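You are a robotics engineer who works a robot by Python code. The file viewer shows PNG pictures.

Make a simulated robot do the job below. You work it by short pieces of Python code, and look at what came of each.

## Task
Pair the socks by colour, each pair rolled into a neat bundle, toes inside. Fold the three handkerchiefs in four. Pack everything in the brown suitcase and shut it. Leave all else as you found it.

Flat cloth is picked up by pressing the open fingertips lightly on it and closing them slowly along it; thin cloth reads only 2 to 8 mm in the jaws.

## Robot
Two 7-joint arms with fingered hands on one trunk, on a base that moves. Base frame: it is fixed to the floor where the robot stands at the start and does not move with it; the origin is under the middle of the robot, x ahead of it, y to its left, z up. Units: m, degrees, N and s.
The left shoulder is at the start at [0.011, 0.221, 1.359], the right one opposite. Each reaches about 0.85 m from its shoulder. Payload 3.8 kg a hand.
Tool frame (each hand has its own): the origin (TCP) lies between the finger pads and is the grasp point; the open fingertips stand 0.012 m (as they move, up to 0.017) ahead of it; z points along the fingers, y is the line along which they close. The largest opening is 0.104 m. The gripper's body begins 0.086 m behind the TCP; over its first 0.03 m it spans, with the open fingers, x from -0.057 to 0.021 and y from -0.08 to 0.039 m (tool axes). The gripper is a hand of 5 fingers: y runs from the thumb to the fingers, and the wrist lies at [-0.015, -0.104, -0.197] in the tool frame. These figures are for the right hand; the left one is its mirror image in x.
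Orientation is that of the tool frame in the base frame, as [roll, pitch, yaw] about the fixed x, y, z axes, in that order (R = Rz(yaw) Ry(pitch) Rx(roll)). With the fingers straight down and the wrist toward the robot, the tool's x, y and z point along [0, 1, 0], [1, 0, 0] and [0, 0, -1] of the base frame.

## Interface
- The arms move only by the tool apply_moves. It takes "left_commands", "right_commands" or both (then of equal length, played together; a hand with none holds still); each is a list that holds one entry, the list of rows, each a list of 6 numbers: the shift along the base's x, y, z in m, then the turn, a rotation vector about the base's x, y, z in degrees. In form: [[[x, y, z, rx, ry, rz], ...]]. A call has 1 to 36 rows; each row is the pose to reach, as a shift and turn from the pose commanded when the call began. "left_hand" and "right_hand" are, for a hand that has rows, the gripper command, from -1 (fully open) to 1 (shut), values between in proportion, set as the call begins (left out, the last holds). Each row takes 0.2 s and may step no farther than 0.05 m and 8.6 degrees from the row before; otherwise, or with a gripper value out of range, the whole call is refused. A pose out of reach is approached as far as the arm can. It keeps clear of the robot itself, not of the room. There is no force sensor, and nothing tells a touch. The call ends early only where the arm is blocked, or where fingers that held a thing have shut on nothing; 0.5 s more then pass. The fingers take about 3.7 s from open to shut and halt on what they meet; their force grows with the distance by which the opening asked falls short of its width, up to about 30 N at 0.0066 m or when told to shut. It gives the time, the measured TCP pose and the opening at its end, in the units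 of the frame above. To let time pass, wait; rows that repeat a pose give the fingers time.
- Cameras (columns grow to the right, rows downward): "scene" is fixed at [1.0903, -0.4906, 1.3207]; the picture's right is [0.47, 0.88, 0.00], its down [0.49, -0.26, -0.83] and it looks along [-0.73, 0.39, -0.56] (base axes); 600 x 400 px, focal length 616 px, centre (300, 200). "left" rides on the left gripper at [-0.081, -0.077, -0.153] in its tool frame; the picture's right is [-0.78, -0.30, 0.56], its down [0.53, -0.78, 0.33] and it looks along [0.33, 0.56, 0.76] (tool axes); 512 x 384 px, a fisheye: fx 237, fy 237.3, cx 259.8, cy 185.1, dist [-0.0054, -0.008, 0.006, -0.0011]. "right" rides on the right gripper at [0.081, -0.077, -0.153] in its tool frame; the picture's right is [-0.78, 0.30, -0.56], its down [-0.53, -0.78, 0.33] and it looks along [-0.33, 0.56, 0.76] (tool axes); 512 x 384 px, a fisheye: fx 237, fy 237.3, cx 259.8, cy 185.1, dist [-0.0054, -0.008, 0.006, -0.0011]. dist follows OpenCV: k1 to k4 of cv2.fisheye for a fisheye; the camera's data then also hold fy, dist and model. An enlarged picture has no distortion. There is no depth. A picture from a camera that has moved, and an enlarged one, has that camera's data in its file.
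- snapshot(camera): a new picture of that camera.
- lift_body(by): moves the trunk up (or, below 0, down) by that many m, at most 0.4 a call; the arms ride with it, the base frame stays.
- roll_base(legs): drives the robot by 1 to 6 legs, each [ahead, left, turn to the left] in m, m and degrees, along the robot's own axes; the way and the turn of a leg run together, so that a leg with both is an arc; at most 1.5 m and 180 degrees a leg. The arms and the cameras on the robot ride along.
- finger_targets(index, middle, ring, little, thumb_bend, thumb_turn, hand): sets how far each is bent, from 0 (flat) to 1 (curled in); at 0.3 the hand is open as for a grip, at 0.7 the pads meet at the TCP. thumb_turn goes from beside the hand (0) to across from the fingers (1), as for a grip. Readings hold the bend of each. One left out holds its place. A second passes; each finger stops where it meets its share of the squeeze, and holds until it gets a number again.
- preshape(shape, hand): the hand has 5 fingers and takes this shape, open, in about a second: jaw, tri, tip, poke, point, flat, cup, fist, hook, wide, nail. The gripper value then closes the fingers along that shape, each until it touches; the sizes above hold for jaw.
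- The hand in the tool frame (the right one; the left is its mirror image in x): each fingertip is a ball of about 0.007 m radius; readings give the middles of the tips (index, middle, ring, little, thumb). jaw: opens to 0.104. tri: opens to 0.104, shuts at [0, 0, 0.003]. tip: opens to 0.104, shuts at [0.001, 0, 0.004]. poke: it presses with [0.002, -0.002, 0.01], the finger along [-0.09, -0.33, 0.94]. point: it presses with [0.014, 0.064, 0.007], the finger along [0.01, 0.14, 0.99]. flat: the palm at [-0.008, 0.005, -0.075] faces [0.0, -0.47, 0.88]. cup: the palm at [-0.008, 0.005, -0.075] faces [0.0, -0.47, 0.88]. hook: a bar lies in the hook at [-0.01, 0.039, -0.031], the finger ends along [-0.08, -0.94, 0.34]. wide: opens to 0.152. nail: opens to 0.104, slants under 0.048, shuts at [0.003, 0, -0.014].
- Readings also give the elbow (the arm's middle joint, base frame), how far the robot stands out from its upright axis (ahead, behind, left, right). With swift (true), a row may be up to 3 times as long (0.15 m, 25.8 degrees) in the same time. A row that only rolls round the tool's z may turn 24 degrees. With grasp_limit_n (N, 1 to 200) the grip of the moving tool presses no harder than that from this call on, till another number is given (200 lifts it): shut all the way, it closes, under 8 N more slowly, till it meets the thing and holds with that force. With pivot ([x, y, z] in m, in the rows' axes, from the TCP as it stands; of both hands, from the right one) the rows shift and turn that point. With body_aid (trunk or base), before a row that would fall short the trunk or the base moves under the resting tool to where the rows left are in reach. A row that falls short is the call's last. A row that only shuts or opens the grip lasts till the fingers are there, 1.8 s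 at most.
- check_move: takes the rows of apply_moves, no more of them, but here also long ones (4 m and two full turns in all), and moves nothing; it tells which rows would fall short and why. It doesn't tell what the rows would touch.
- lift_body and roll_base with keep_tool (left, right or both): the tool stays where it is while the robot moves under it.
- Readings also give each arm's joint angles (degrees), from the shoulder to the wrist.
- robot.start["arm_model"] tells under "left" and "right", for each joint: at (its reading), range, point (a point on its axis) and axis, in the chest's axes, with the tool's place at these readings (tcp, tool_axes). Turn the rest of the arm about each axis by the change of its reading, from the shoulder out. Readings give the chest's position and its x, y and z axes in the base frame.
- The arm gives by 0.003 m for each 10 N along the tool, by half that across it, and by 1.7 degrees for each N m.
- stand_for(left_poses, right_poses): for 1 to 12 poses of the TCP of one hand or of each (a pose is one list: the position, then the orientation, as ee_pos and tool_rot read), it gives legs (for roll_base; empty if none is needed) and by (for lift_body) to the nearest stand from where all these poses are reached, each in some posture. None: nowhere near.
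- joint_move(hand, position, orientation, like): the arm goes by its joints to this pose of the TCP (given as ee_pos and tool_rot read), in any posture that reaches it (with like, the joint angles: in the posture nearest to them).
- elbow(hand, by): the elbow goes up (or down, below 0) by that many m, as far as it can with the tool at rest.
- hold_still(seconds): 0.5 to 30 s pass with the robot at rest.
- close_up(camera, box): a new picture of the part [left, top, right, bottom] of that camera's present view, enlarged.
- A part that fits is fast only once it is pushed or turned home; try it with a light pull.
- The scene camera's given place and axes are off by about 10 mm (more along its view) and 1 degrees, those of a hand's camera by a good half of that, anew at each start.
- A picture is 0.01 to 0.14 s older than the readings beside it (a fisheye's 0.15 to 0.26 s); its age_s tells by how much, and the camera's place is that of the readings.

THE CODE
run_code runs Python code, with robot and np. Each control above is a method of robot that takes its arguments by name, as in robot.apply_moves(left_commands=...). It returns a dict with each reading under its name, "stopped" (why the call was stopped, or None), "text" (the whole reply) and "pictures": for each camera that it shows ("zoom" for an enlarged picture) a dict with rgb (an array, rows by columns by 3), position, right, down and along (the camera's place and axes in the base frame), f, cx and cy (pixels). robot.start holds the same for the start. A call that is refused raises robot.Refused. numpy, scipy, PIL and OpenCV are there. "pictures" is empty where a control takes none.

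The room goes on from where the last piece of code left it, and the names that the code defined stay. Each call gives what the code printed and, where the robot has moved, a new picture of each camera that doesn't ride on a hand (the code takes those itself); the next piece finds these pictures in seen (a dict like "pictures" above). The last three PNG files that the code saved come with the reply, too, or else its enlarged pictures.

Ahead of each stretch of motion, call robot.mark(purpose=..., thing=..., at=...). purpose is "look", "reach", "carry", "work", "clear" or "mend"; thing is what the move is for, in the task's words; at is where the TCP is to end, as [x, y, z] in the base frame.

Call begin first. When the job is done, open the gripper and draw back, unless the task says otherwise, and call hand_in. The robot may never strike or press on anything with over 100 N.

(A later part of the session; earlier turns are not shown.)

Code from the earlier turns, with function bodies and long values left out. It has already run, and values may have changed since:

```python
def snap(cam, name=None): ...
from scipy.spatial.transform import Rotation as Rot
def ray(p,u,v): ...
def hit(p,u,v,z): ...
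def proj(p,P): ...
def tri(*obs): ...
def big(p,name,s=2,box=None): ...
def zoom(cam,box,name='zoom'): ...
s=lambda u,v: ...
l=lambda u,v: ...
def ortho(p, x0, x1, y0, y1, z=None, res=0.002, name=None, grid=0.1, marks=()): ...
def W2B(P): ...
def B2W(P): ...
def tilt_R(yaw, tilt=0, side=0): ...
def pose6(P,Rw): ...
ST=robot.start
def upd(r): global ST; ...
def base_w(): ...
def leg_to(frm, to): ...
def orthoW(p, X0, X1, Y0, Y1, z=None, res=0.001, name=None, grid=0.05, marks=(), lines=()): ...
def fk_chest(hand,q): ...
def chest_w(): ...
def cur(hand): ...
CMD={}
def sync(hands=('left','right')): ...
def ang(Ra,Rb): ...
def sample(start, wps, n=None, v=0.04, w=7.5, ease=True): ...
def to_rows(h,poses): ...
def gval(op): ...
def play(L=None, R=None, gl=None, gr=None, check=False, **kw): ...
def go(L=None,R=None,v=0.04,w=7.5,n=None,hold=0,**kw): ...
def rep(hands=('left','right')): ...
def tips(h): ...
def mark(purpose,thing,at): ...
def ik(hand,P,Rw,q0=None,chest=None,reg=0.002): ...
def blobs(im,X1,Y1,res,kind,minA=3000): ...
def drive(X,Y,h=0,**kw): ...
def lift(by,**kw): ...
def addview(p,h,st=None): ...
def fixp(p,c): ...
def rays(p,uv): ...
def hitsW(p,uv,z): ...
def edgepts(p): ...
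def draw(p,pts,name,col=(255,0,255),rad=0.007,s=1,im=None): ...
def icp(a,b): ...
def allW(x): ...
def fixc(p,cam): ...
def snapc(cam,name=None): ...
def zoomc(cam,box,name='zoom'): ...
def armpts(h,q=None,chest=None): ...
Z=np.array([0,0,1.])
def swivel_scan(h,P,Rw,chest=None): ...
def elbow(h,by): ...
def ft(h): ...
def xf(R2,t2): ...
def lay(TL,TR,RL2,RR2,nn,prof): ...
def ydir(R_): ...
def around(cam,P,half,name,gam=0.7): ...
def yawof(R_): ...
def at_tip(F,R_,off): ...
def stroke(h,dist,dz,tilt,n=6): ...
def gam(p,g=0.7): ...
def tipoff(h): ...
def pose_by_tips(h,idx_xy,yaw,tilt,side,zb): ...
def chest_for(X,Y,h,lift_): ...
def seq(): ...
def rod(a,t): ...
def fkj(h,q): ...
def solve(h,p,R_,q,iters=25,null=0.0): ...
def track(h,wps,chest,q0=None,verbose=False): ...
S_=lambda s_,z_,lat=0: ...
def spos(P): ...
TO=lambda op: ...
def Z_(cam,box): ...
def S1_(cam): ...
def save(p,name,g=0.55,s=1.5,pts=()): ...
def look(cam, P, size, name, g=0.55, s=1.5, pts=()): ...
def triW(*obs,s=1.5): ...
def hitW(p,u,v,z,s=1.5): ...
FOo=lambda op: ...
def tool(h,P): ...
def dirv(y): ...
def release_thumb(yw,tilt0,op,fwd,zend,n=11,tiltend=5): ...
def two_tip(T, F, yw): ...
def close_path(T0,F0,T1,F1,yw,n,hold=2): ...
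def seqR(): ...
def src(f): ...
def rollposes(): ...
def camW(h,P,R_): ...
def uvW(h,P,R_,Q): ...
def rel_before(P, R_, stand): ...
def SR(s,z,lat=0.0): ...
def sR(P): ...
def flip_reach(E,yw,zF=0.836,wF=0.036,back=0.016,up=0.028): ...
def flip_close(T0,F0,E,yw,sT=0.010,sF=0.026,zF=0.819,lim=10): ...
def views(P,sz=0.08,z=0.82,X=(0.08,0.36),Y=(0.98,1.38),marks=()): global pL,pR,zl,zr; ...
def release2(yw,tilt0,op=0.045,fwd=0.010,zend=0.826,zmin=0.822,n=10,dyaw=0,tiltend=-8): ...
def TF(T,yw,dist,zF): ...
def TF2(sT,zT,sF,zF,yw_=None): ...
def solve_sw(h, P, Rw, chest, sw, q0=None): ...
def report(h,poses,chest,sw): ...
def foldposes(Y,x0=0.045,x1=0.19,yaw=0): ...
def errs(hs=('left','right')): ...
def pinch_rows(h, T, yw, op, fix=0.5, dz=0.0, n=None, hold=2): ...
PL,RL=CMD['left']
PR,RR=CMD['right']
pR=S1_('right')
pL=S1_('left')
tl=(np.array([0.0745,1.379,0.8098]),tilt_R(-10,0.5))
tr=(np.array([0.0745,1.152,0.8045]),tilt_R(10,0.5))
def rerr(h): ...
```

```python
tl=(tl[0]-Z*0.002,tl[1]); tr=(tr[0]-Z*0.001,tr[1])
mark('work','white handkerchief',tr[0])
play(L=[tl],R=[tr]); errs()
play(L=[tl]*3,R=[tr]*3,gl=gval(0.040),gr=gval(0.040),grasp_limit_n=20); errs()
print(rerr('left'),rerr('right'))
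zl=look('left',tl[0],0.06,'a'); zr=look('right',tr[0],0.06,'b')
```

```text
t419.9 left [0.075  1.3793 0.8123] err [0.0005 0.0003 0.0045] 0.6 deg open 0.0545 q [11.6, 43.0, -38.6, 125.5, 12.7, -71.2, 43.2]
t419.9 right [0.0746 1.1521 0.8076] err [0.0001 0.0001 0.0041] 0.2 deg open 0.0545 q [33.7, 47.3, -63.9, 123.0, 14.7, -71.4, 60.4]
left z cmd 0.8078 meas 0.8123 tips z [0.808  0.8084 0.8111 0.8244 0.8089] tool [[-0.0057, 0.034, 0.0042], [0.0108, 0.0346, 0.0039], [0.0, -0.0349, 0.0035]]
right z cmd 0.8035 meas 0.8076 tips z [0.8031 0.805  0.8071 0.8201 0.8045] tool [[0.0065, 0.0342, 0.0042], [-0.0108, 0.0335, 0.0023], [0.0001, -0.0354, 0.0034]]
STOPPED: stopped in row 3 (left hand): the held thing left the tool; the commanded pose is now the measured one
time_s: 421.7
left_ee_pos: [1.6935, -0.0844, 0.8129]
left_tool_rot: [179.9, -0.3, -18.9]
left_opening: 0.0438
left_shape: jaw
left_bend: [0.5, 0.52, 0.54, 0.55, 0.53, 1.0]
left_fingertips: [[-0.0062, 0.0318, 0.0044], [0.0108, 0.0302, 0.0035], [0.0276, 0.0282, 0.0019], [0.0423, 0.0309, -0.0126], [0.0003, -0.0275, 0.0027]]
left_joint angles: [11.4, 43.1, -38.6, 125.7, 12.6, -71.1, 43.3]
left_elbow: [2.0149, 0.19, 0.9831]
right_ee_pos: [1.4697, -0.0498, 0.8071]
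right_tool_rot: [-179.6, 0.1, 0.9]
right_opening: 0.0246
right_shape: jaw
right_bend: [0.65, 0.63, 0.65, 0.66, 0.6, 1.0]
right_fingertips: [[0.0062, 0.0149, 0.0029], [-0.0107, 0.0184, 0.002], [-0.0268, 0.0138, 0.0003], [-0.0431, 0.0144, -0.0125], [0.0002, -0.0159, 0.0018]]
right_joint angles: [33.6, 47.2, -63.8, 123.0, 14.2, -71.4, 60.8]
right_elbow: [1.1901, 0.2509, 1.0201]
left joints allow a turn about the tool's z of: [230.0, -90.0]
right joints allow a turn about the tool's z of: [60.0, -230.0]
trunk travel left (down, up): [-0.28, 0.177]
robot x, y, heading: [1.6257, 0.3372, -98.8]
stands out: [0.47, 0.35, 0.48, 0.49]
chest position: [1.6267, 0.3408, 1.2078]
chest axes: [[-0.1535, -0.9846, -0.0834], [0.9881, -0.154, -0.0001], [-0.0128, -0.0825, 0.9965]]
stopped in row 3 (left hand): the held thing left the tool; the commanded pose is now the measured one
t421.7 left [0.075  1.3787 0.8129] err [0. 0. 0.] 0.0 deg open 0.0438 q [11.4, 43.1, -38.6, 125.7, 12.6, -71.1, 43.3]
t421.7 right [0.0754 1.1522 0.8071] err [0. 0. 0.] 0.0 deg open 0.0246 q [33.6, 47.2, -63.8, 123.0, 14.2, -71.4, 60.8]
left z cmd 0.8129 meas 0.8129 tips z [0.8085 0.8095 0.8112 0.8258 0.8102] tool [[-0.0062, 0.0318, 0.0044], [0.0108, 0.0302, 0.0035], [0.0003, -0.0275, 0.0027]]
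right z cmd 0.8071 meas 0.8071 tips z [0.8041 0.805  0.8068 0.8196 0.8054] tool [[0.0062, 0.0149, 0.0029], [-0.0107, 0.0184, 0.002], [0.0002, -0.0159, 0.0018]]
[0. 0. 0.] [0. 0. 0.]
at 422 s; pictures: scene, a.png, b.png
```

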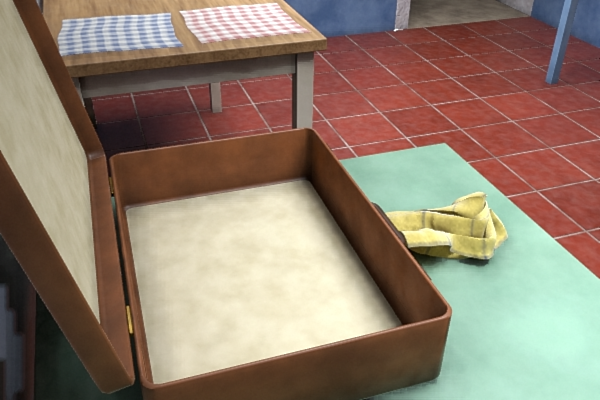

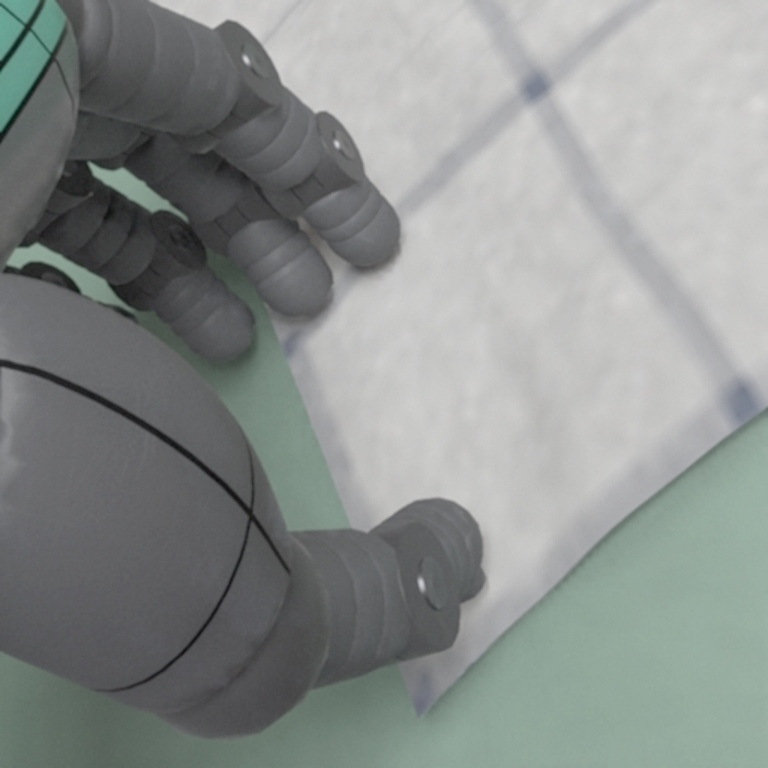

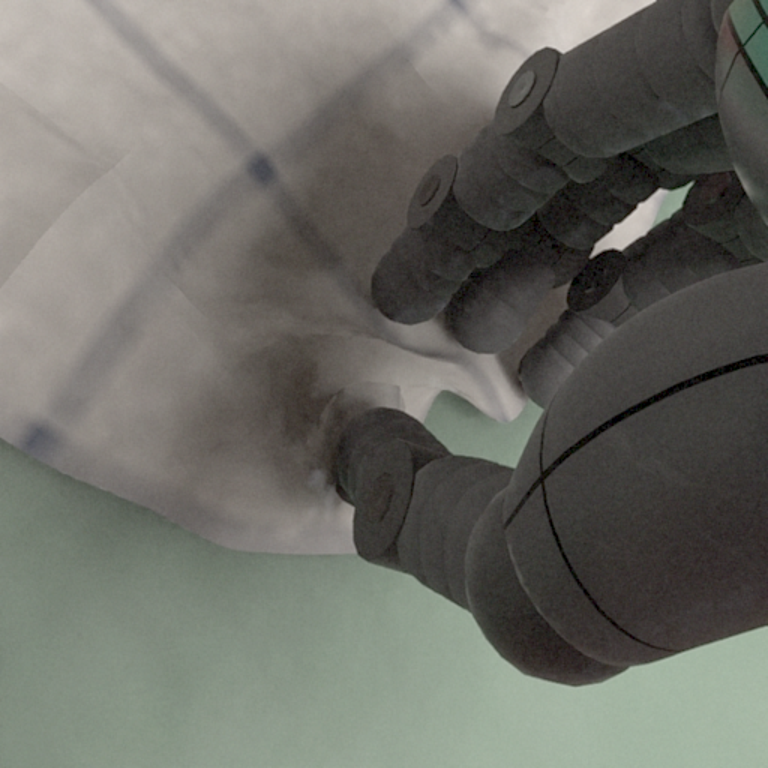

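```python
tl=(np.array([0.0745,1.379,0.8088]),tilt_R(-10,0.5)); tr=(np.array([0.0745,1.152,0.8045]),tilt_R(10,0.5))
play(L=[tl],R=[tr])
r=play(L=[tl]*9,R=[tr]*9,gl=1,gr=1,grasp_limit_n=25); errs()
zl=look('left',tl[0],0.06,'a'); zr=look('right',tr[0],0.06,'b')
```

```text
t422.5 left [0.0755 1.3791 0.8123] err [0.001  0.0001 0.0035] 0.4 deg open 0.042 q [11.5, 43.1, -38.4, 125.3, 13.3, -70.8, 43.0]
t422.5 right [0.0752 1.1522 0.8076] err [0.0007 0.0002 0.0031] 0.4 deg open 0.0203 q [33.4, 47.3, -63.8, 123.0, 14.0, -71.2, 61.0]
STOPPED: stopped in row 1 (right hand): the held thing left the tool; the commanded pose is now the measured one
time_s: 425.0
left_ee_pos: [1.6937, -0.085, 0.8132]
left_tool_rot: [180.0, 0.0, -18.9]
left_opening: 0.0389
left_shape: jaw
left_bend: [0.54, 0.54, 0.54, 0.55, 0.53, 1.0]
left_fingertips: [[-0.0067, 0.0264, 0.0045], [0.0113, 0.0268, 0.0046], [0.0276, 0.0282, 0.0019], [0.0423, 0.0309, -0.0126], [0.0003, -0.0275, 0.0027]]
left_joint angles: [11.4, 43.1, -38.3, 125.6, 13.1, -70.8, 43.1]
left_elbow: [2.0149, 0.19, 0.9831]
right_ee_pos: [1.4706, -0.0491, 0.8092]
right_tool_rot: [-180.0, 0.0, 1.1]
right_opening: 0.0
right_shape: jaw
right_bend: [0.69, 0.7, 0.72, 0.72, 0.7, 1.0]
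right_fingertips: [[0.007, 0.0038, 0.0038], [-0.0102, 0.003, 0.0051], [-0.0269, -0.0015, 0.0011], [-0.0431, 0.0009, -0.0114], [-0.0017, 0.0022, 0.0016]]
right_joint angles: [33.4, 47.4, -63.7, 123.5, 13.9, -71.4, 61.0]
right_elbow: [1.1901, 0.2509, 1.0201]
left joints allow a turn about the tool's z of: [230.0, -90.0]
right joints allow a turn about the tool's z of: [60.0, -230.0]
trunk travel left (down, up): [-0.28, 0.177]
robot x, y, heading: [1.6257, 0.3372, -98.8]
stands out: [0.47, 0.35, 0.48, 0.49]
chest position: [1.6267, 0.3407, 1.2078]
chest axes: [[-0.1534, -0.9846, -0.0834], [0.9881, -0.1539, 0.0], [-0.0128, -0.0824, 0.9965]]
stopped in row 1 (right hand): the held thing left the tool; the commanded pose is now the measured one
t425.0 left [0.0756 1.379  0.8132] err [0. 0. 0.] 0.0 deg open 0.0389 q [11.4, 43.1, -38.3, 125.6, 13.1, -70.8, 43.1]
t425.0 right [0.0746 1.153  0.8092] err [0. 0. 0.] 0.0 deg open 0.0 q [33.4, 47.4, -63.7, 123.5, 13.9, -71.4, 61.0]
left z cmd 0.8132 meas 0.8132 tips z [0.8087 0.8086 0.8113 0.8258 0.8105] tool [[-0.0067, 0.0264, 0.0045], [0.0113, 0.0268, 0.0046], [0.0003, -0.0275, 0.0027]]
right z cmd 0.8092 meas 0.8092 tips z [0.8054 0.8041 0.8081 0.8206 0.8076] tool [[0.007, 0.0038, 0.0038], [-0.0102, 0.003, 0.0051], [-0.0017, 0.0022, 0.0016]]
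at 425 s; pictures: scene, a.png, b.png
```

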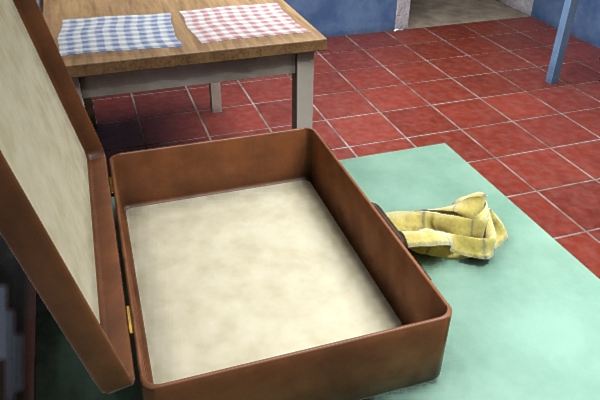

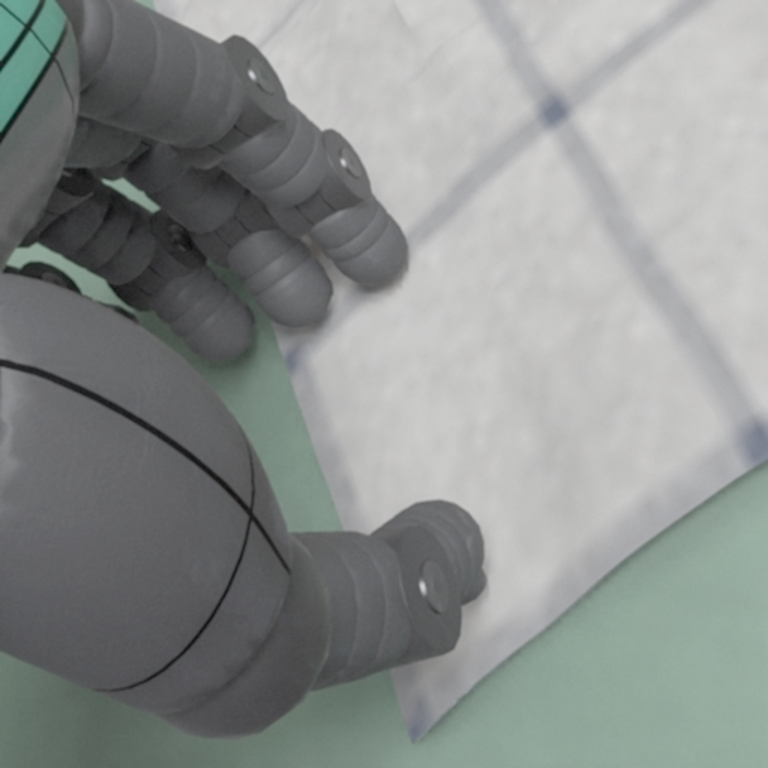

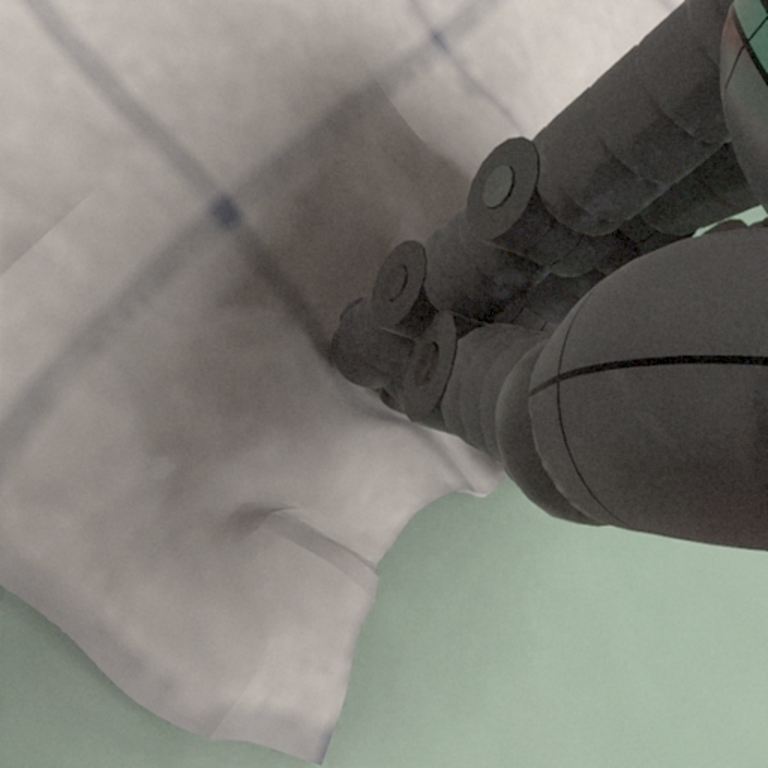

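```python
pR=S1_('right'); pL=S1_('left')
orthoW(gam(pR,0.7),-0.07,0.36,1.06,1.46,z=0.8005,res=0.0005,name='a',grid=0.025)
orthoW(gam(pL,0.7),-0.07,0.36,1.06,1.46,z=0.8005,res=0.0005,name='b',grid=0.025)
z1=look('right',[-0.02,1.27,0.79],0.08,'c')
```

```text
at 428 s; pictures: a.png, b.png, c.png
```

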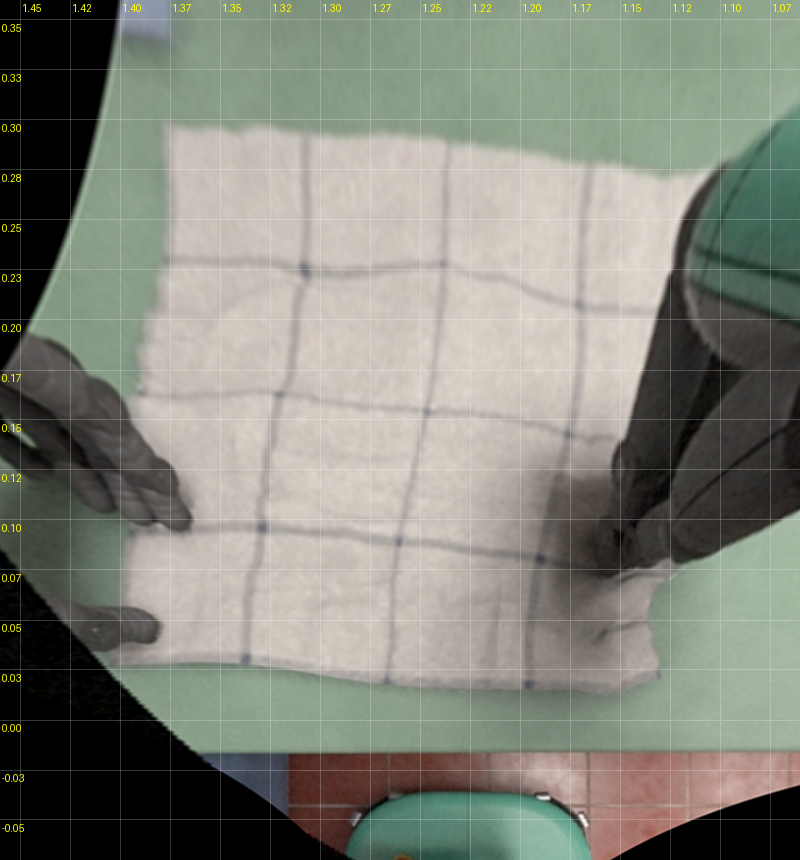

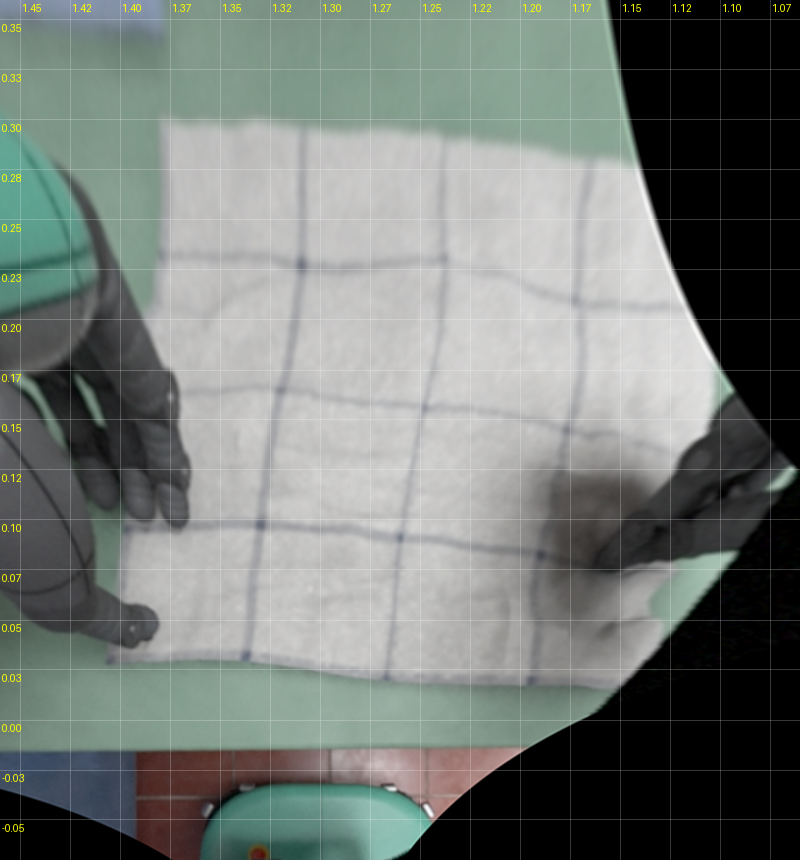

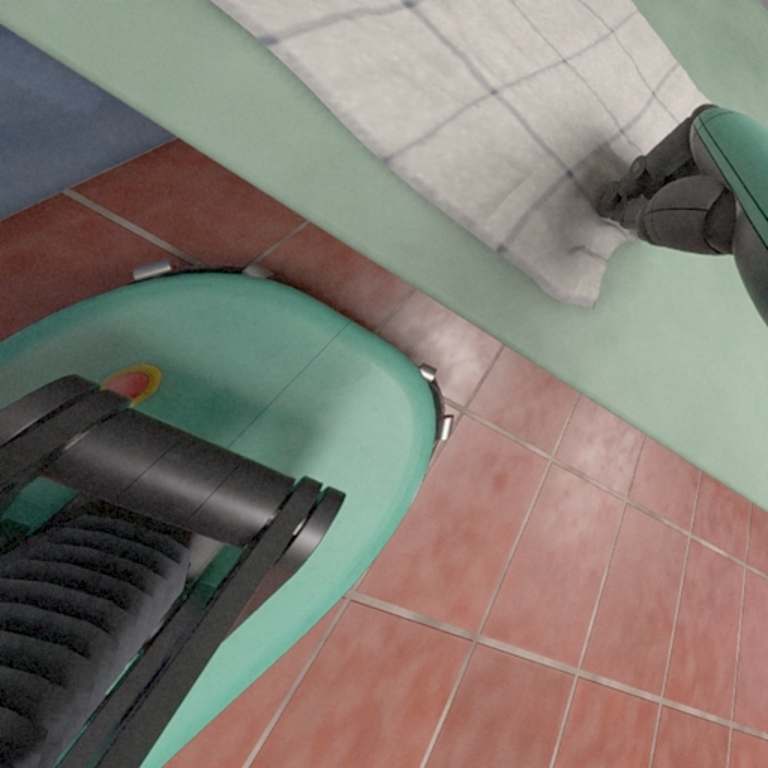

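```python
Fl=tips('left')[:2].mean(0); Fr=tips('right')[:2].mean(0); ol=np.array(ST['left_fingertips'])[:2].mean(0); orr=np.array(ST['right_fingertips'])[:2].mean(0)
a0=at_tip(np.r_[Fl[:2],0.8050],tilt_R(-10,4),ol); b0=at_tip(np.r_[Fr[:2],0.8008],tilt_R(10,6),orr)
mark('carry','white handkerchief',b0[0]+np.array([-0.05,0,0]))
go(L=[a0,(a0[0]+np.array([-0.074,0,0]),a0[1])],R=[b0,(b0[0]+np.array([-0.050,0.002,0]),b0[1])],v=0.015,gl=gval(0.04),gr=gval(0.012),grasp_limit_n=200); errs()
pR=S1_('right'); pL=S1_('left')
orthoW(gam(pR,0.7),-0.10,0.33,1.06,1.46,z=0.8005,res=0.0005,name='a',grid=0.025)
z1=look('right',[-0.03,1.385,0.795],0.05,'b'); z2=look('left',[-0.03,1.15,0.795],0.05,'c')
cl=[pose6([-0.03,1.385,0.797],tilt_R(-20,-70)),pose6([0.03,1.385,0.92],tilt_R(-15,-30)),pose6([0.18,1.385,0.83],tilt_R(-10,20))]
cr=[pose6([-0.03,1.15,0.797],tilt_R(20,-70)),pose6([0.03,1.15,0.92],tilt_R(15,-30)),pose6([0.18,1.15,0.83],tilt_R(10,20))]
r=robot.stand_for(left_poses=cl,right_poses=cr); print(r['text'])
```

```text
t429.8 left [0.003  1.3784 0.8137] err [ 0.001  -0.0006  0.0023] 0.5 deg open 0.0409 q [2.5, 48.2, -38.4, 136.2, 10.0, -74.8, 48.1]
t429.8 right [0.0266 1.155  0.8077] err [ 0.0015 -0.0001  0.0021] 0.5 deg open 0.0136 q [31.0, 48.4, -64.3, 128.8, 16.1, -77.3, 62.0]
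left z cmd 0.8114 meas 0.8137 tips z [0.8078 0.8074 0.81   0.8242 0.8127] tool [[-0.0055, 0.026, 0.0043], [0.0113, 0.0268, 0.0046], [0.0003, -0.0275, 0.0027]]
right z cmd 0.8056 meas 0.8077 tips z [0.8049 0.8044 0.8068 0.8182 0.8073] tool [[0.0065, 0.0123, 0.0016], [-0.0111, 0.013, 0.002], [0.0002, -0.0022, 0.0006]]
legs: [[0.0, -0.225, 0.0], [0.0, 0.0, 15.0]]
by: -0.1
at 431 s; pictures: scene, a.png, b.png, c.png
```

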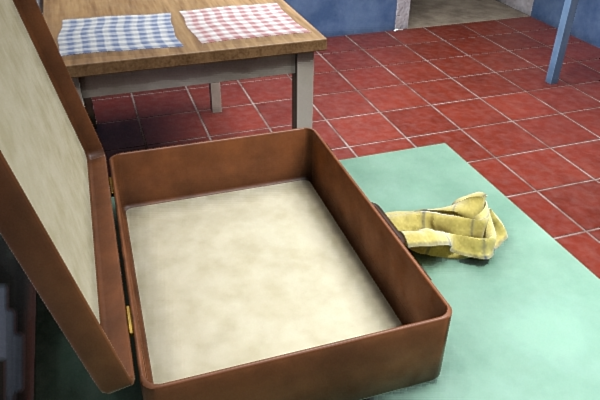

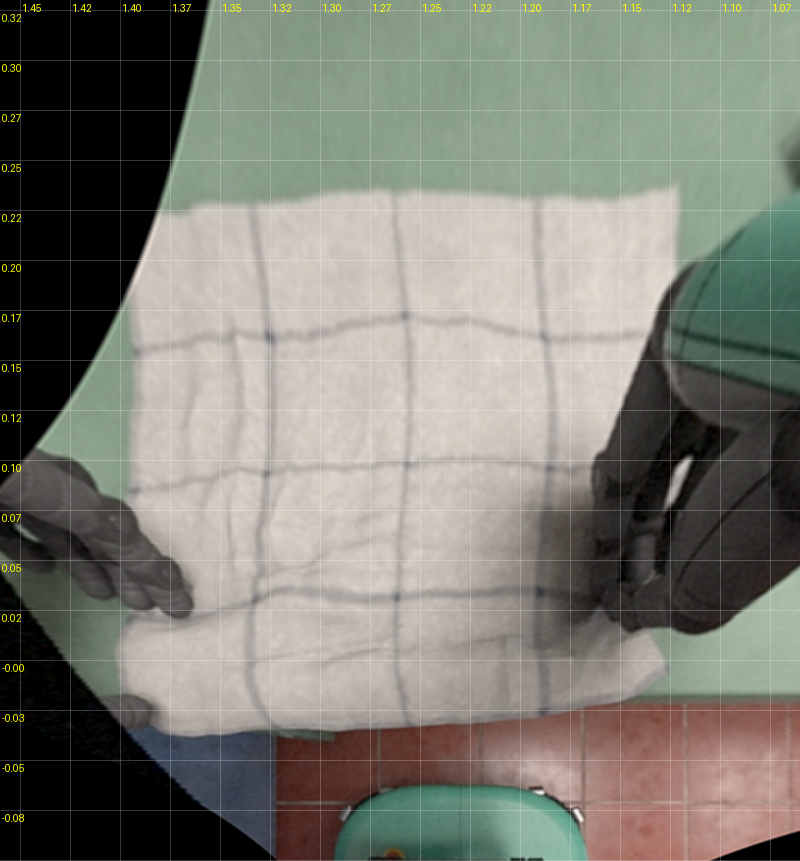

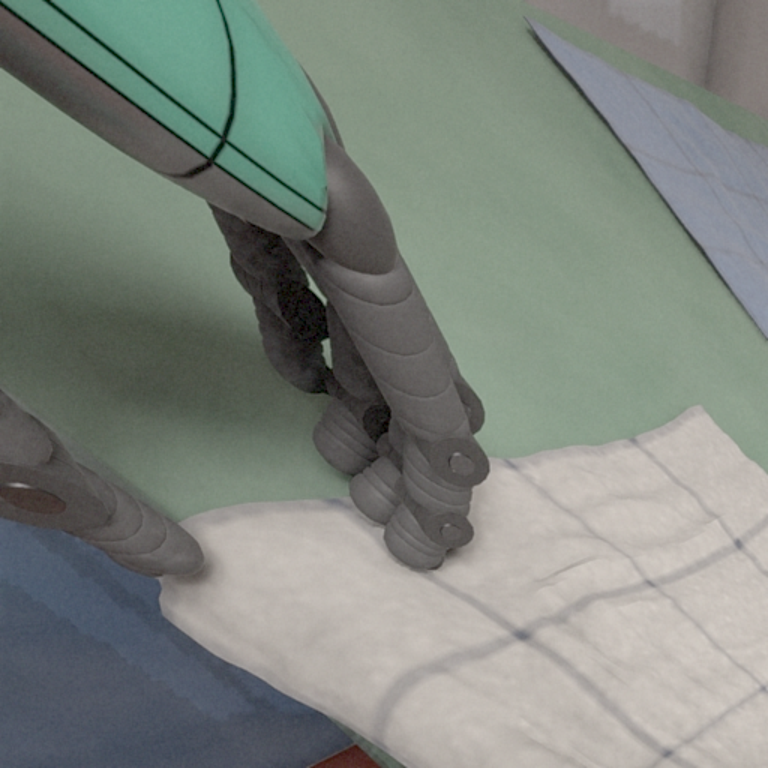

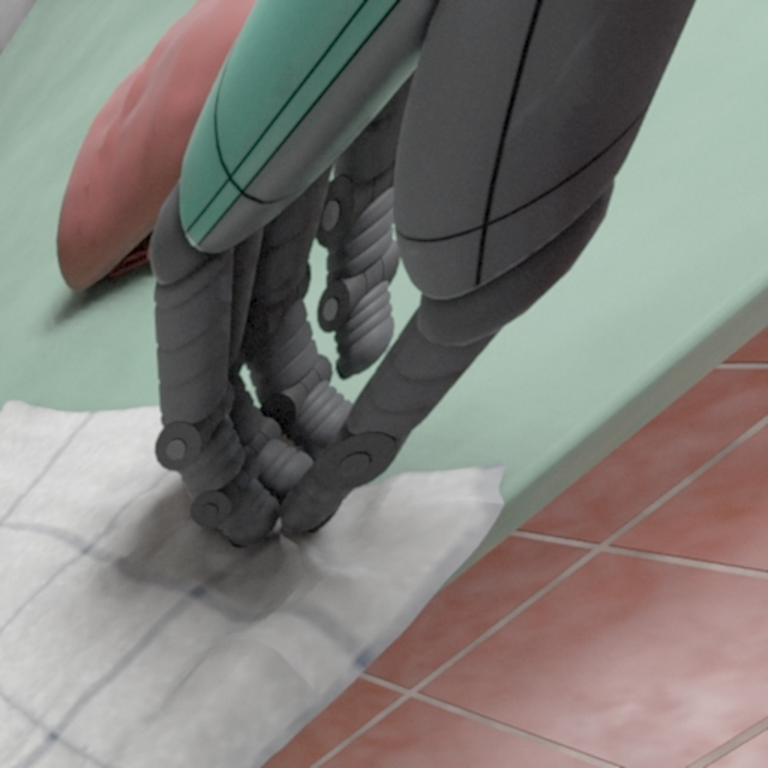

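```python
def chk(L=None,R=None,shift=(0,0,0),n=30,full=False):
    sh=np.array(shift,float); a={}
    for h,x in (('left',L),('right',R)):
        if x: a[h+'_commands']=[to_rows(h,sample(CMD[h],[(np.array(p)+sh,r) for p,r in x],n,0.04,7.5,False))]
    t=robot.check_move(**a)['text']; 
    return t if full else ' / '.join(l for l in t.split('\n') if 'fingertips' not in l)
def clamp_path(Y,s,tc=-68,yc=20):
    return [([0.0,Y,0.87],tilt_R(s*10,-15)),([-0.07,Y,0.83],tilt_R(s*yc,-55)),([-0.06,Y,0.795],tilt_R(s*yc,tc)),([-0.03,Y,0.795],tilt_R(s*yc,tc)),([-0.01,Y,0.88],tilt_R(s*yc,-45)),([0.08,Y,0.93],tilt_R(s*15,-10)),([0.19,Y,0.83],tilt_R(s*10,18))]
for dx in (0.06,0.10,0.14,0.18):
    print(dx,chk(clamp_path(1.385,-1),clamp_path(1.15,1),shift=(dx,0,0)))
```

```text
0.06 right hand would fall short: row 14 (row 14: the arm would meet the robot's body; short by 0.02 m and 3.0 degrees; another posture of the arm reaches the last pose; with body_aid the robot looks for a place from which the rows are in reach)
0.1 right hand would fall short: row 14 (row 14: the arm would meet the robot's body; short by 0.018 m and 3.0 degrees; another posture of the arm reaches the last pose; with body_aid the robot looks for a place from which the rows are in reach)
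0.14 every row is in reach
0.18 left hand would fall short: row 30 (row 30: the arm is stretched; short by 0.02 m and 4.0 degrees; the last pose is in reach with the trunk moved by -0.2 m; with body_aid the robot looks for a place from which the rows are in reach) / right hand would fall short: row 30 (row 30: the arm is stretched; short by 0.023 m and 4.0 degrees; the last pose is in reach with the trunk moved by -0.2 m; with body_aid the robot looks for a place from which the rows are in reach)
at 431 s; pictures: scene
```

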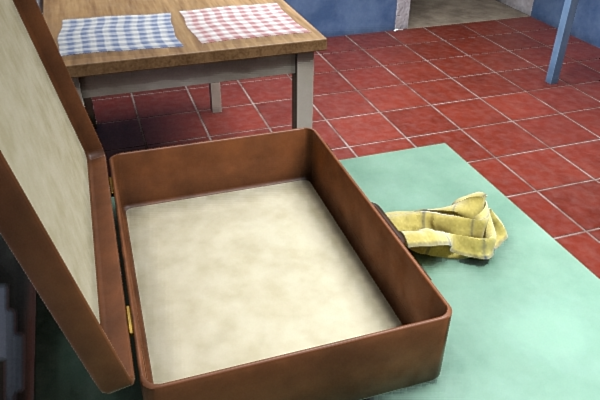

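```python
Fr=tips('right')[:2].mean(0); orr=np.array(ST['right_fingertips'])[:2].mean(0)
mark('work','white handkerchief',Fr)
Rs=[at_tip(np.r_[Fr[:2],0.8012],tilt_R(10,th),FOo(o)+np.array([-0.002,0,0])) for th,o in [(13,0.012),(20,0.016),(22,0.022),(22,0.027),(22,0.03),(22,0.03)]]
play(R=Rs,gr=gval(0.03)); errs(['right'])
pR=S1_('right'); pL=S1_('left')
orthoW(gam(pL,0.7),-0.10,0.33,1.06,1.46,z=0.8005,res=0.0005,name='a',grid=0.025)
z1=look('right',[-0.01,1.15,0.795],0.06,'b'); z2=look('left',[-0.02,1.15,0.795],0.05,'c')
```

```text
t432.6 right [0.0205 1.1542 0.8165] err [0.0002 0.0006 0.0033] 0.4 deg open 0.0296 q [37.9, 43.0, -61.3, 121.4, 36.8, -87.9, 55.0]
right z cmd 0.8132 meas 0.8165 tips z [0.8044 0.8043 0.808  0.8184 0.8221] tool [[0.0059, 0.0227, 0.004], [-0.0112, 0.0238, 0.0037], [-0.0002, -0.0226, 0.0029]]
at 433 s; pictures: scene, a.png, b.png, c.png
```

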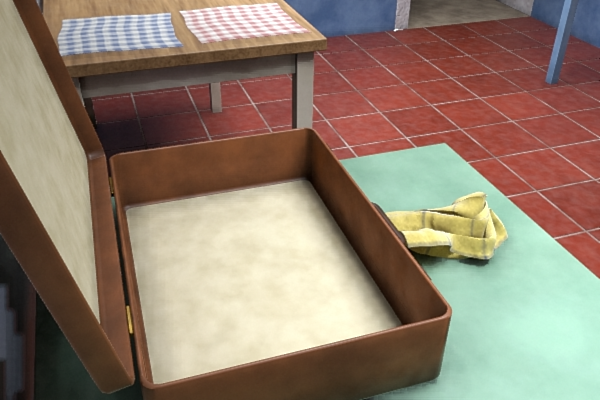

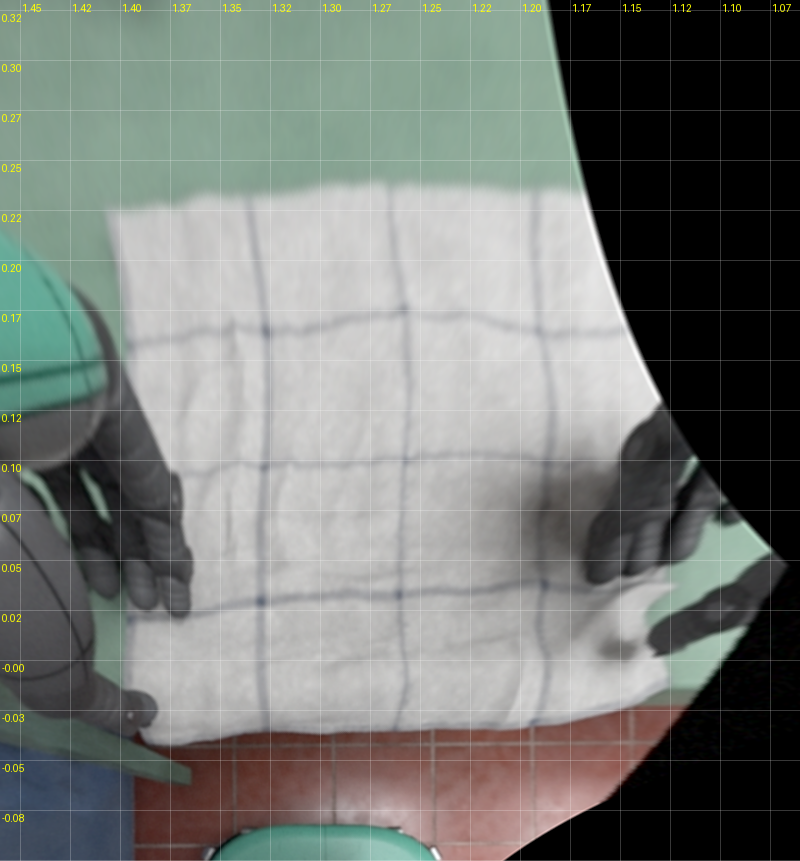

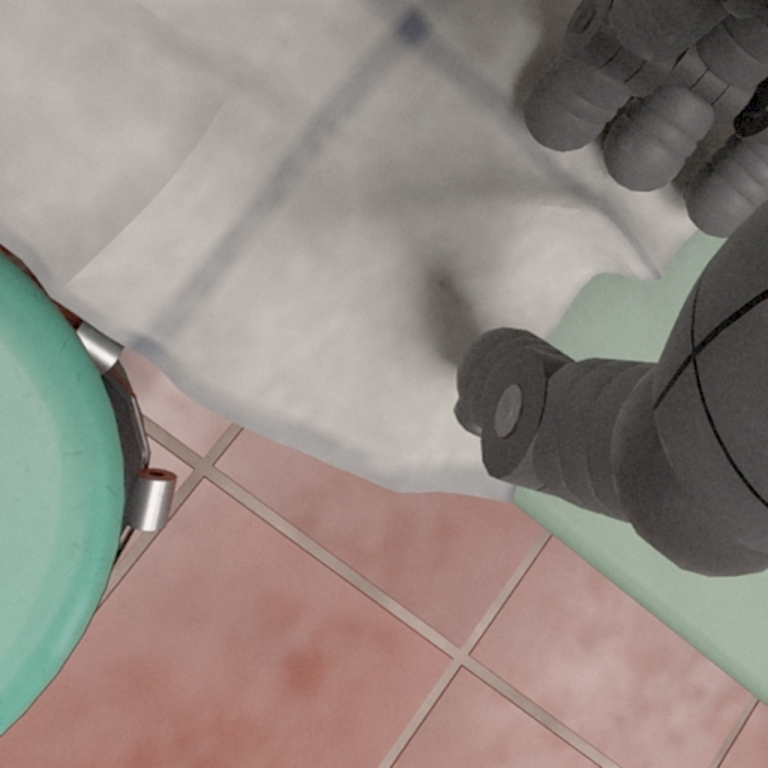

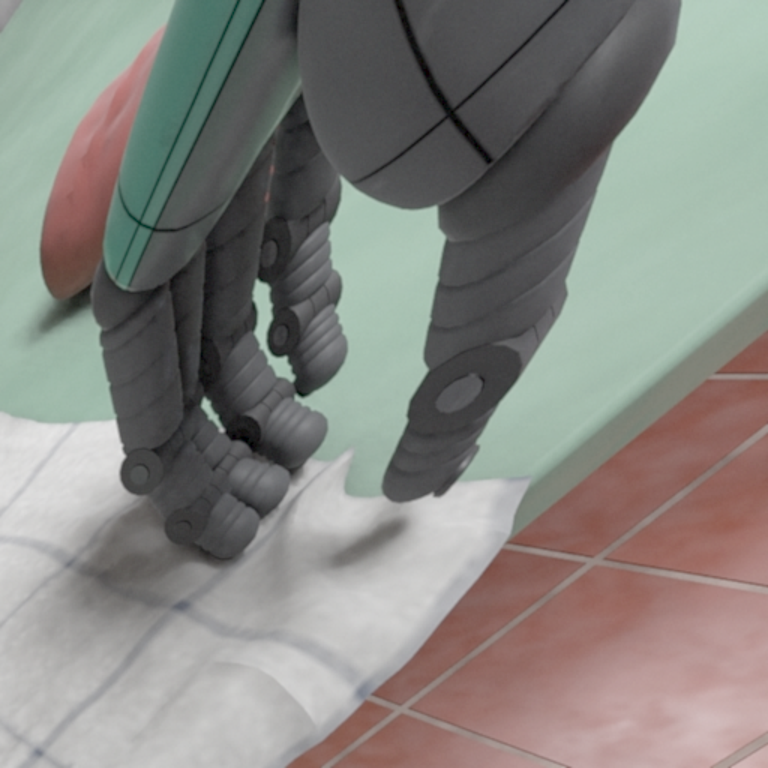

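```python
d=dirv(10)
def thumb_at(x,z,y=1.147,th=-8,o=0.03): return at_tip([x,y,z],tilt_R(10,th),TO(o))
mark('work','white handkerchief',[-0.01,1.147,0.81])
go(R=[thumb_at(0.006,0.822,th=6),thumb_at(0.012,0.812),thumb_at(0.012,0.8025),thumb_at(-0.016,0.8025),thumb_at(-0.028,0.812)],v=0.01); errs(['right'])
z1=look('right',[-0.02,1.2,0.795],0.09,'b'); z2=look('left',[-0.02,1.2,0.795],0.09,'c')
pL=S1_('left'); orthoW(gam(pL,0.7),-0.10,0.33,1.06,1.46,z=0.8005,res=0.0005,name='a',grid=0.025)
```

```text
t436.1 right [-0.0055  1.1509  0.8165] err [ 0.0005  0.     -0.0017] 0.1 deg open 0.029 q [22.0, 55.4, -69.4, 138.3, -8.9, -72.5, 72.8]
right z cmd 0.8182 meas 0.8165 tips z [0.8157 0.8156 0.8195 0.8321 0.8105] tool [[0.0059, 0.0227, 0.004], [-0.0101, 0.0221, 0.004], [-0.0002, -0.0226, 0.0029]]
at 436 s; pictures: scene, b.png, c.png, a.png
```

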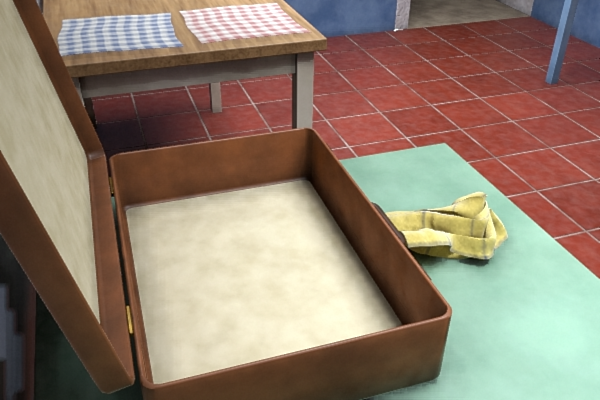

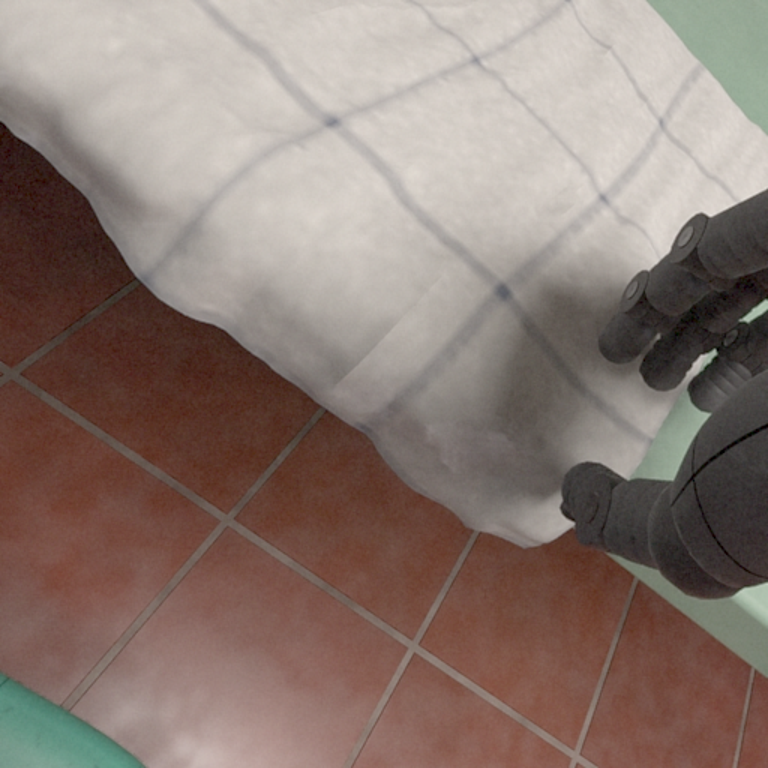

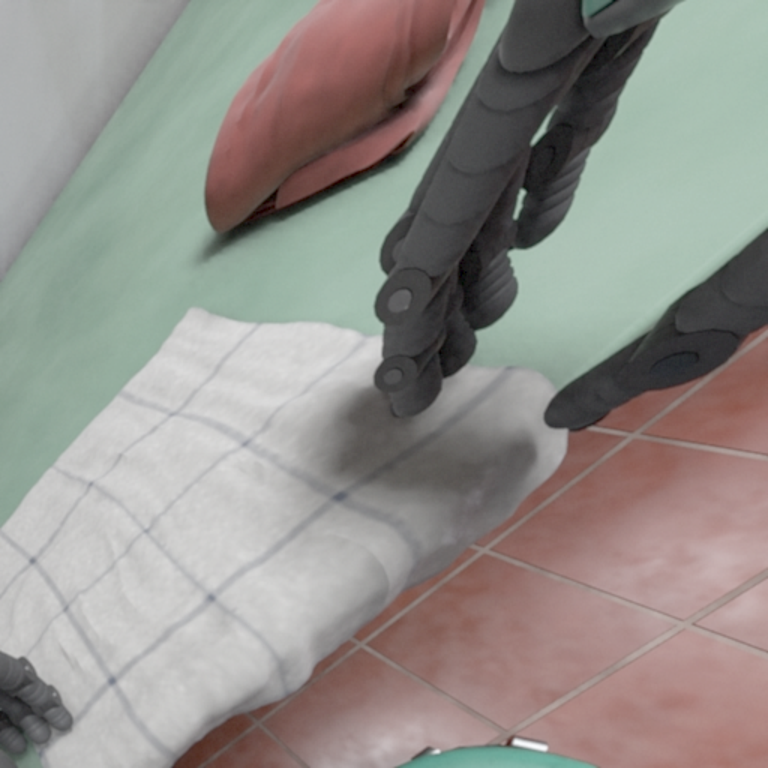

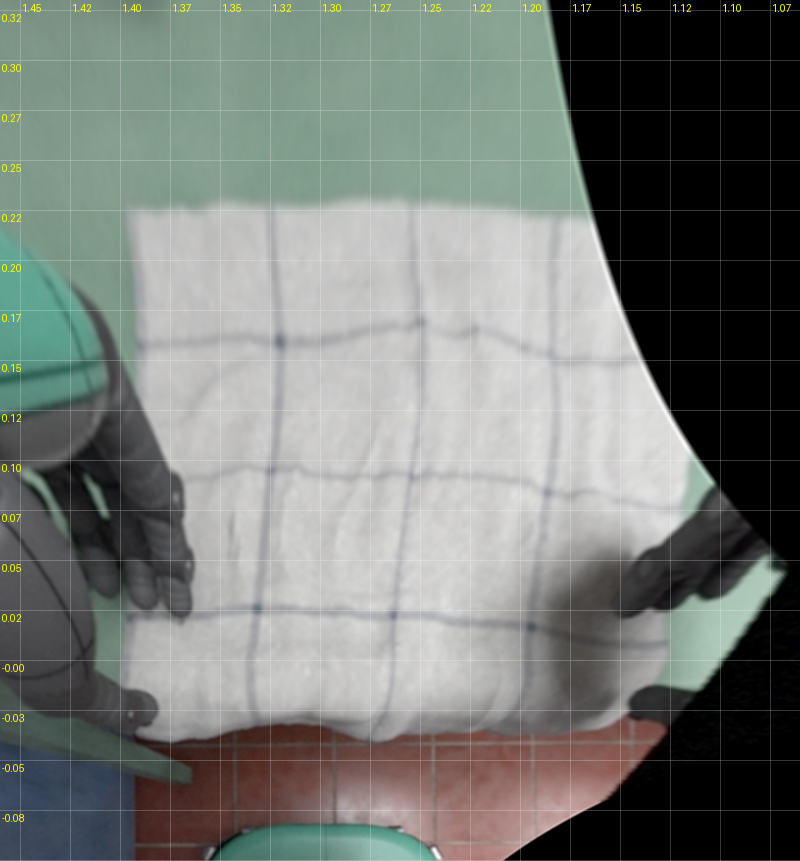

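```python
PL,RL=CMD['left']; PR,RR=CMD['right']
mark('reach','white handkerchief',[-0.07,1.15,0.79])
go(L=[(PL+Z*0.03,RL)],R=[(PR+Z*0.022,RR)],gl=gval(0.045),gr=gval(0.045),v=0.02)
drive(-0.465,1.262,0)
tl=(np.array([-0.075,1.385,0.787]),tilt_R(-15,-68)); tr=(np.array([-0.075,1.145,0.787]),tilt_R(15,-68))
wl=[(np.array([-0.085,1.388,0.82]),tilt_R(-12,-35)),tl]; wr=[(np.array([-0.085,1.155,0.82]),tilt_R(12,-35)),tr]
print(chk(wl,wr))
go(L=wl,R=wr)
print(B2W(ST['left_elbow']),B2W(ST['right_elbow']),ST['stands out'])
zl=look('left',[-0.03,1.38,0.79],0.06,'a'); zr=look('right',[-0.03,1.15,0.79],0.06,'b')
pR=S1_('right'); pL=S1_('left'); save(pR,'c')
```

```text
t437.1 left [0.002  1.3789 0.84  ] err [ 0.0001 -0.     -0.0014] 0.3 deg open 0.0455 q [4.4, 48.5, -36.5, 139.7, 13.8, -79.9, 47.3]
t437.1 right [-0.0049  1.1506  0.8387] err [ 0.0011 -0.0003 -0.0015] 0.2 deg open 0.0426 q [23.1, 56.1, -67.7, 141.6, -6.0, -75.3, 71.3]
base [-0.4619  1.2645 -0.3   ]
t439.1 left [-0.13    1.3932  0.8397] err [0. 0. 0.] 0.0 deg open 0.0455 q [4.4, 48.5, -36.5, 139.7, 13.8, -79.9, 47.3]
t439.1 right [-0.1377  1.165   0.838 ] err [0. 0. 0.] 0.0 deg open 0.0426 q [23.0, 56.2, -67.6, 141.6, -5.8, -75.1, 71.4]
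right hand would fall short: row 30 (row 30: the arm would meet the robot's body; short by 0.005 m and 4.0 degrees; the last pose is in reach with the trunk moved by -0.05 m; with body_aid the robot looks for a place from which the rows are in reach)
t441.7 left [-0.0768  1.3851  0.7893] err [-0.0018  0.0001  0.0023] 1.6 deg open 0.0455 q [-11.7, 38.2, -44.6, 97.6, -125.0, -54.0, 145.6]
t441.7 right [-0.0767  1.1465  0.7914] err [-0.0017  0.0015  0.0044] 3.8 deg open 0.0429 q [10.9, 48.1, -74.9, 100.1, -101.5, -67.3, 134.6]
[-0.4756  1.6472  0.966 ] [-0.3972  0.8426  0.9898] [0.42, 0.34, 0.47, 0.49]
at 442 s; pictures: scene, a.png, b.png, c.png
```

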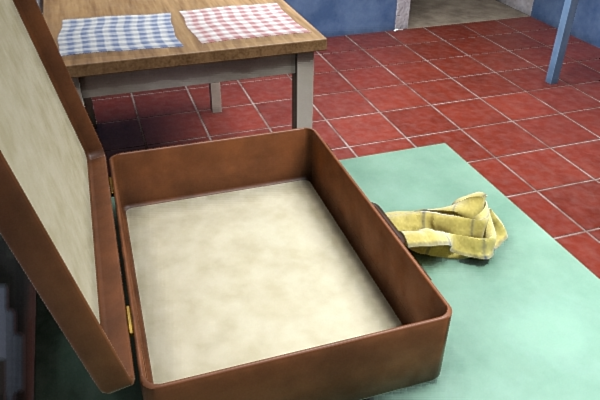

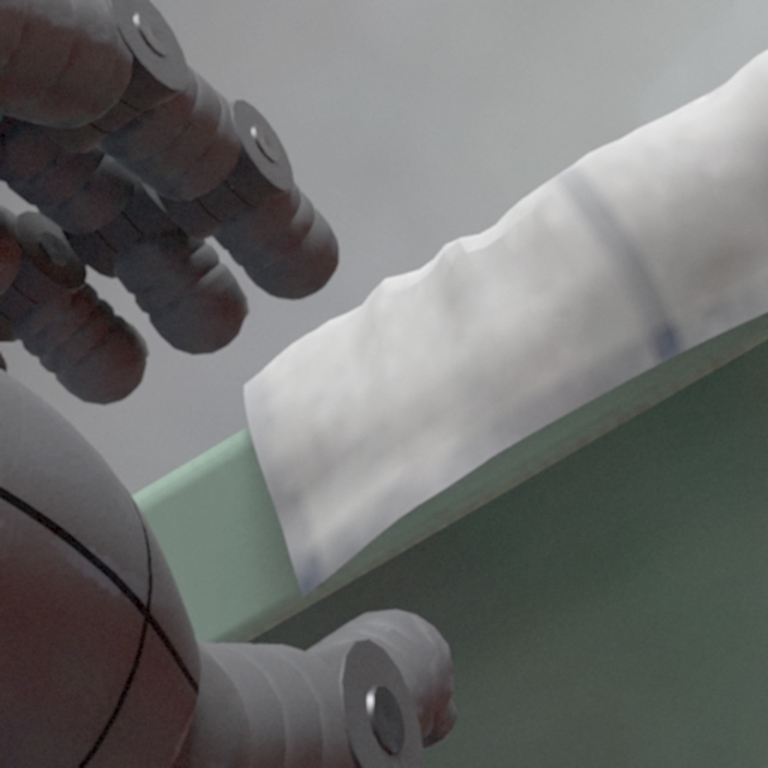

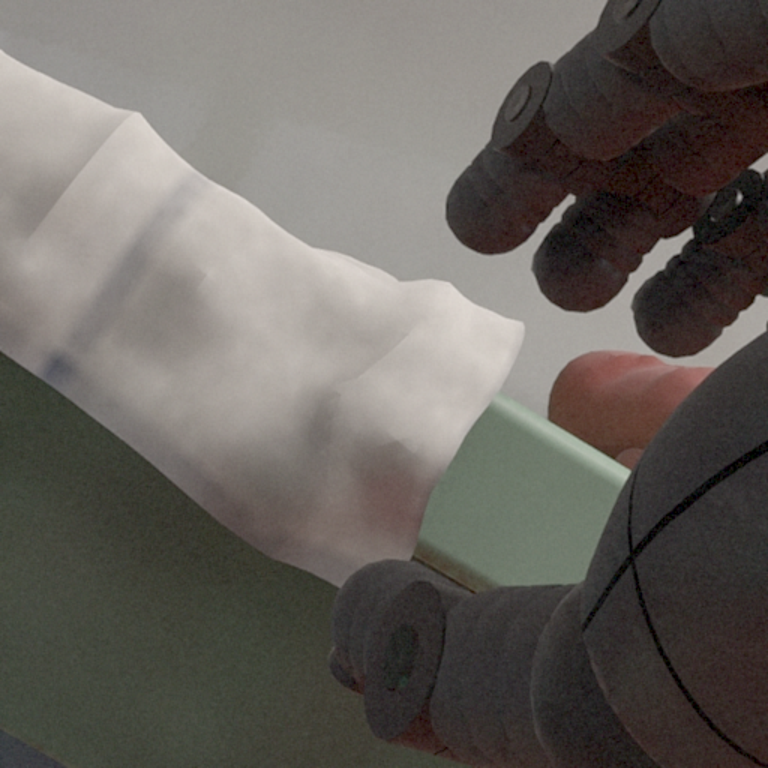

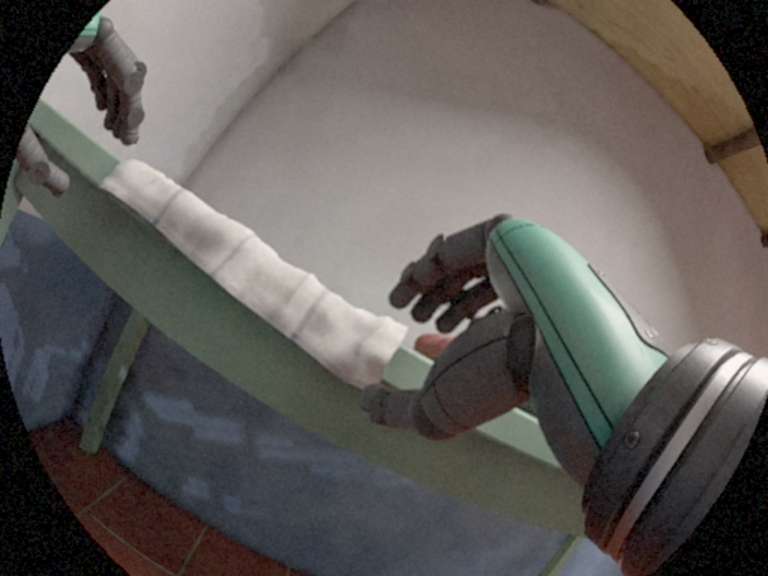

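```python
z1=look('right',[-0.03,1.36,0.785],0.06,'a'); z2=look('left',[-0.03,1.17,0.785],0.06,'b')
```

```text
at 442 s; pictures: a.png, b.png
```

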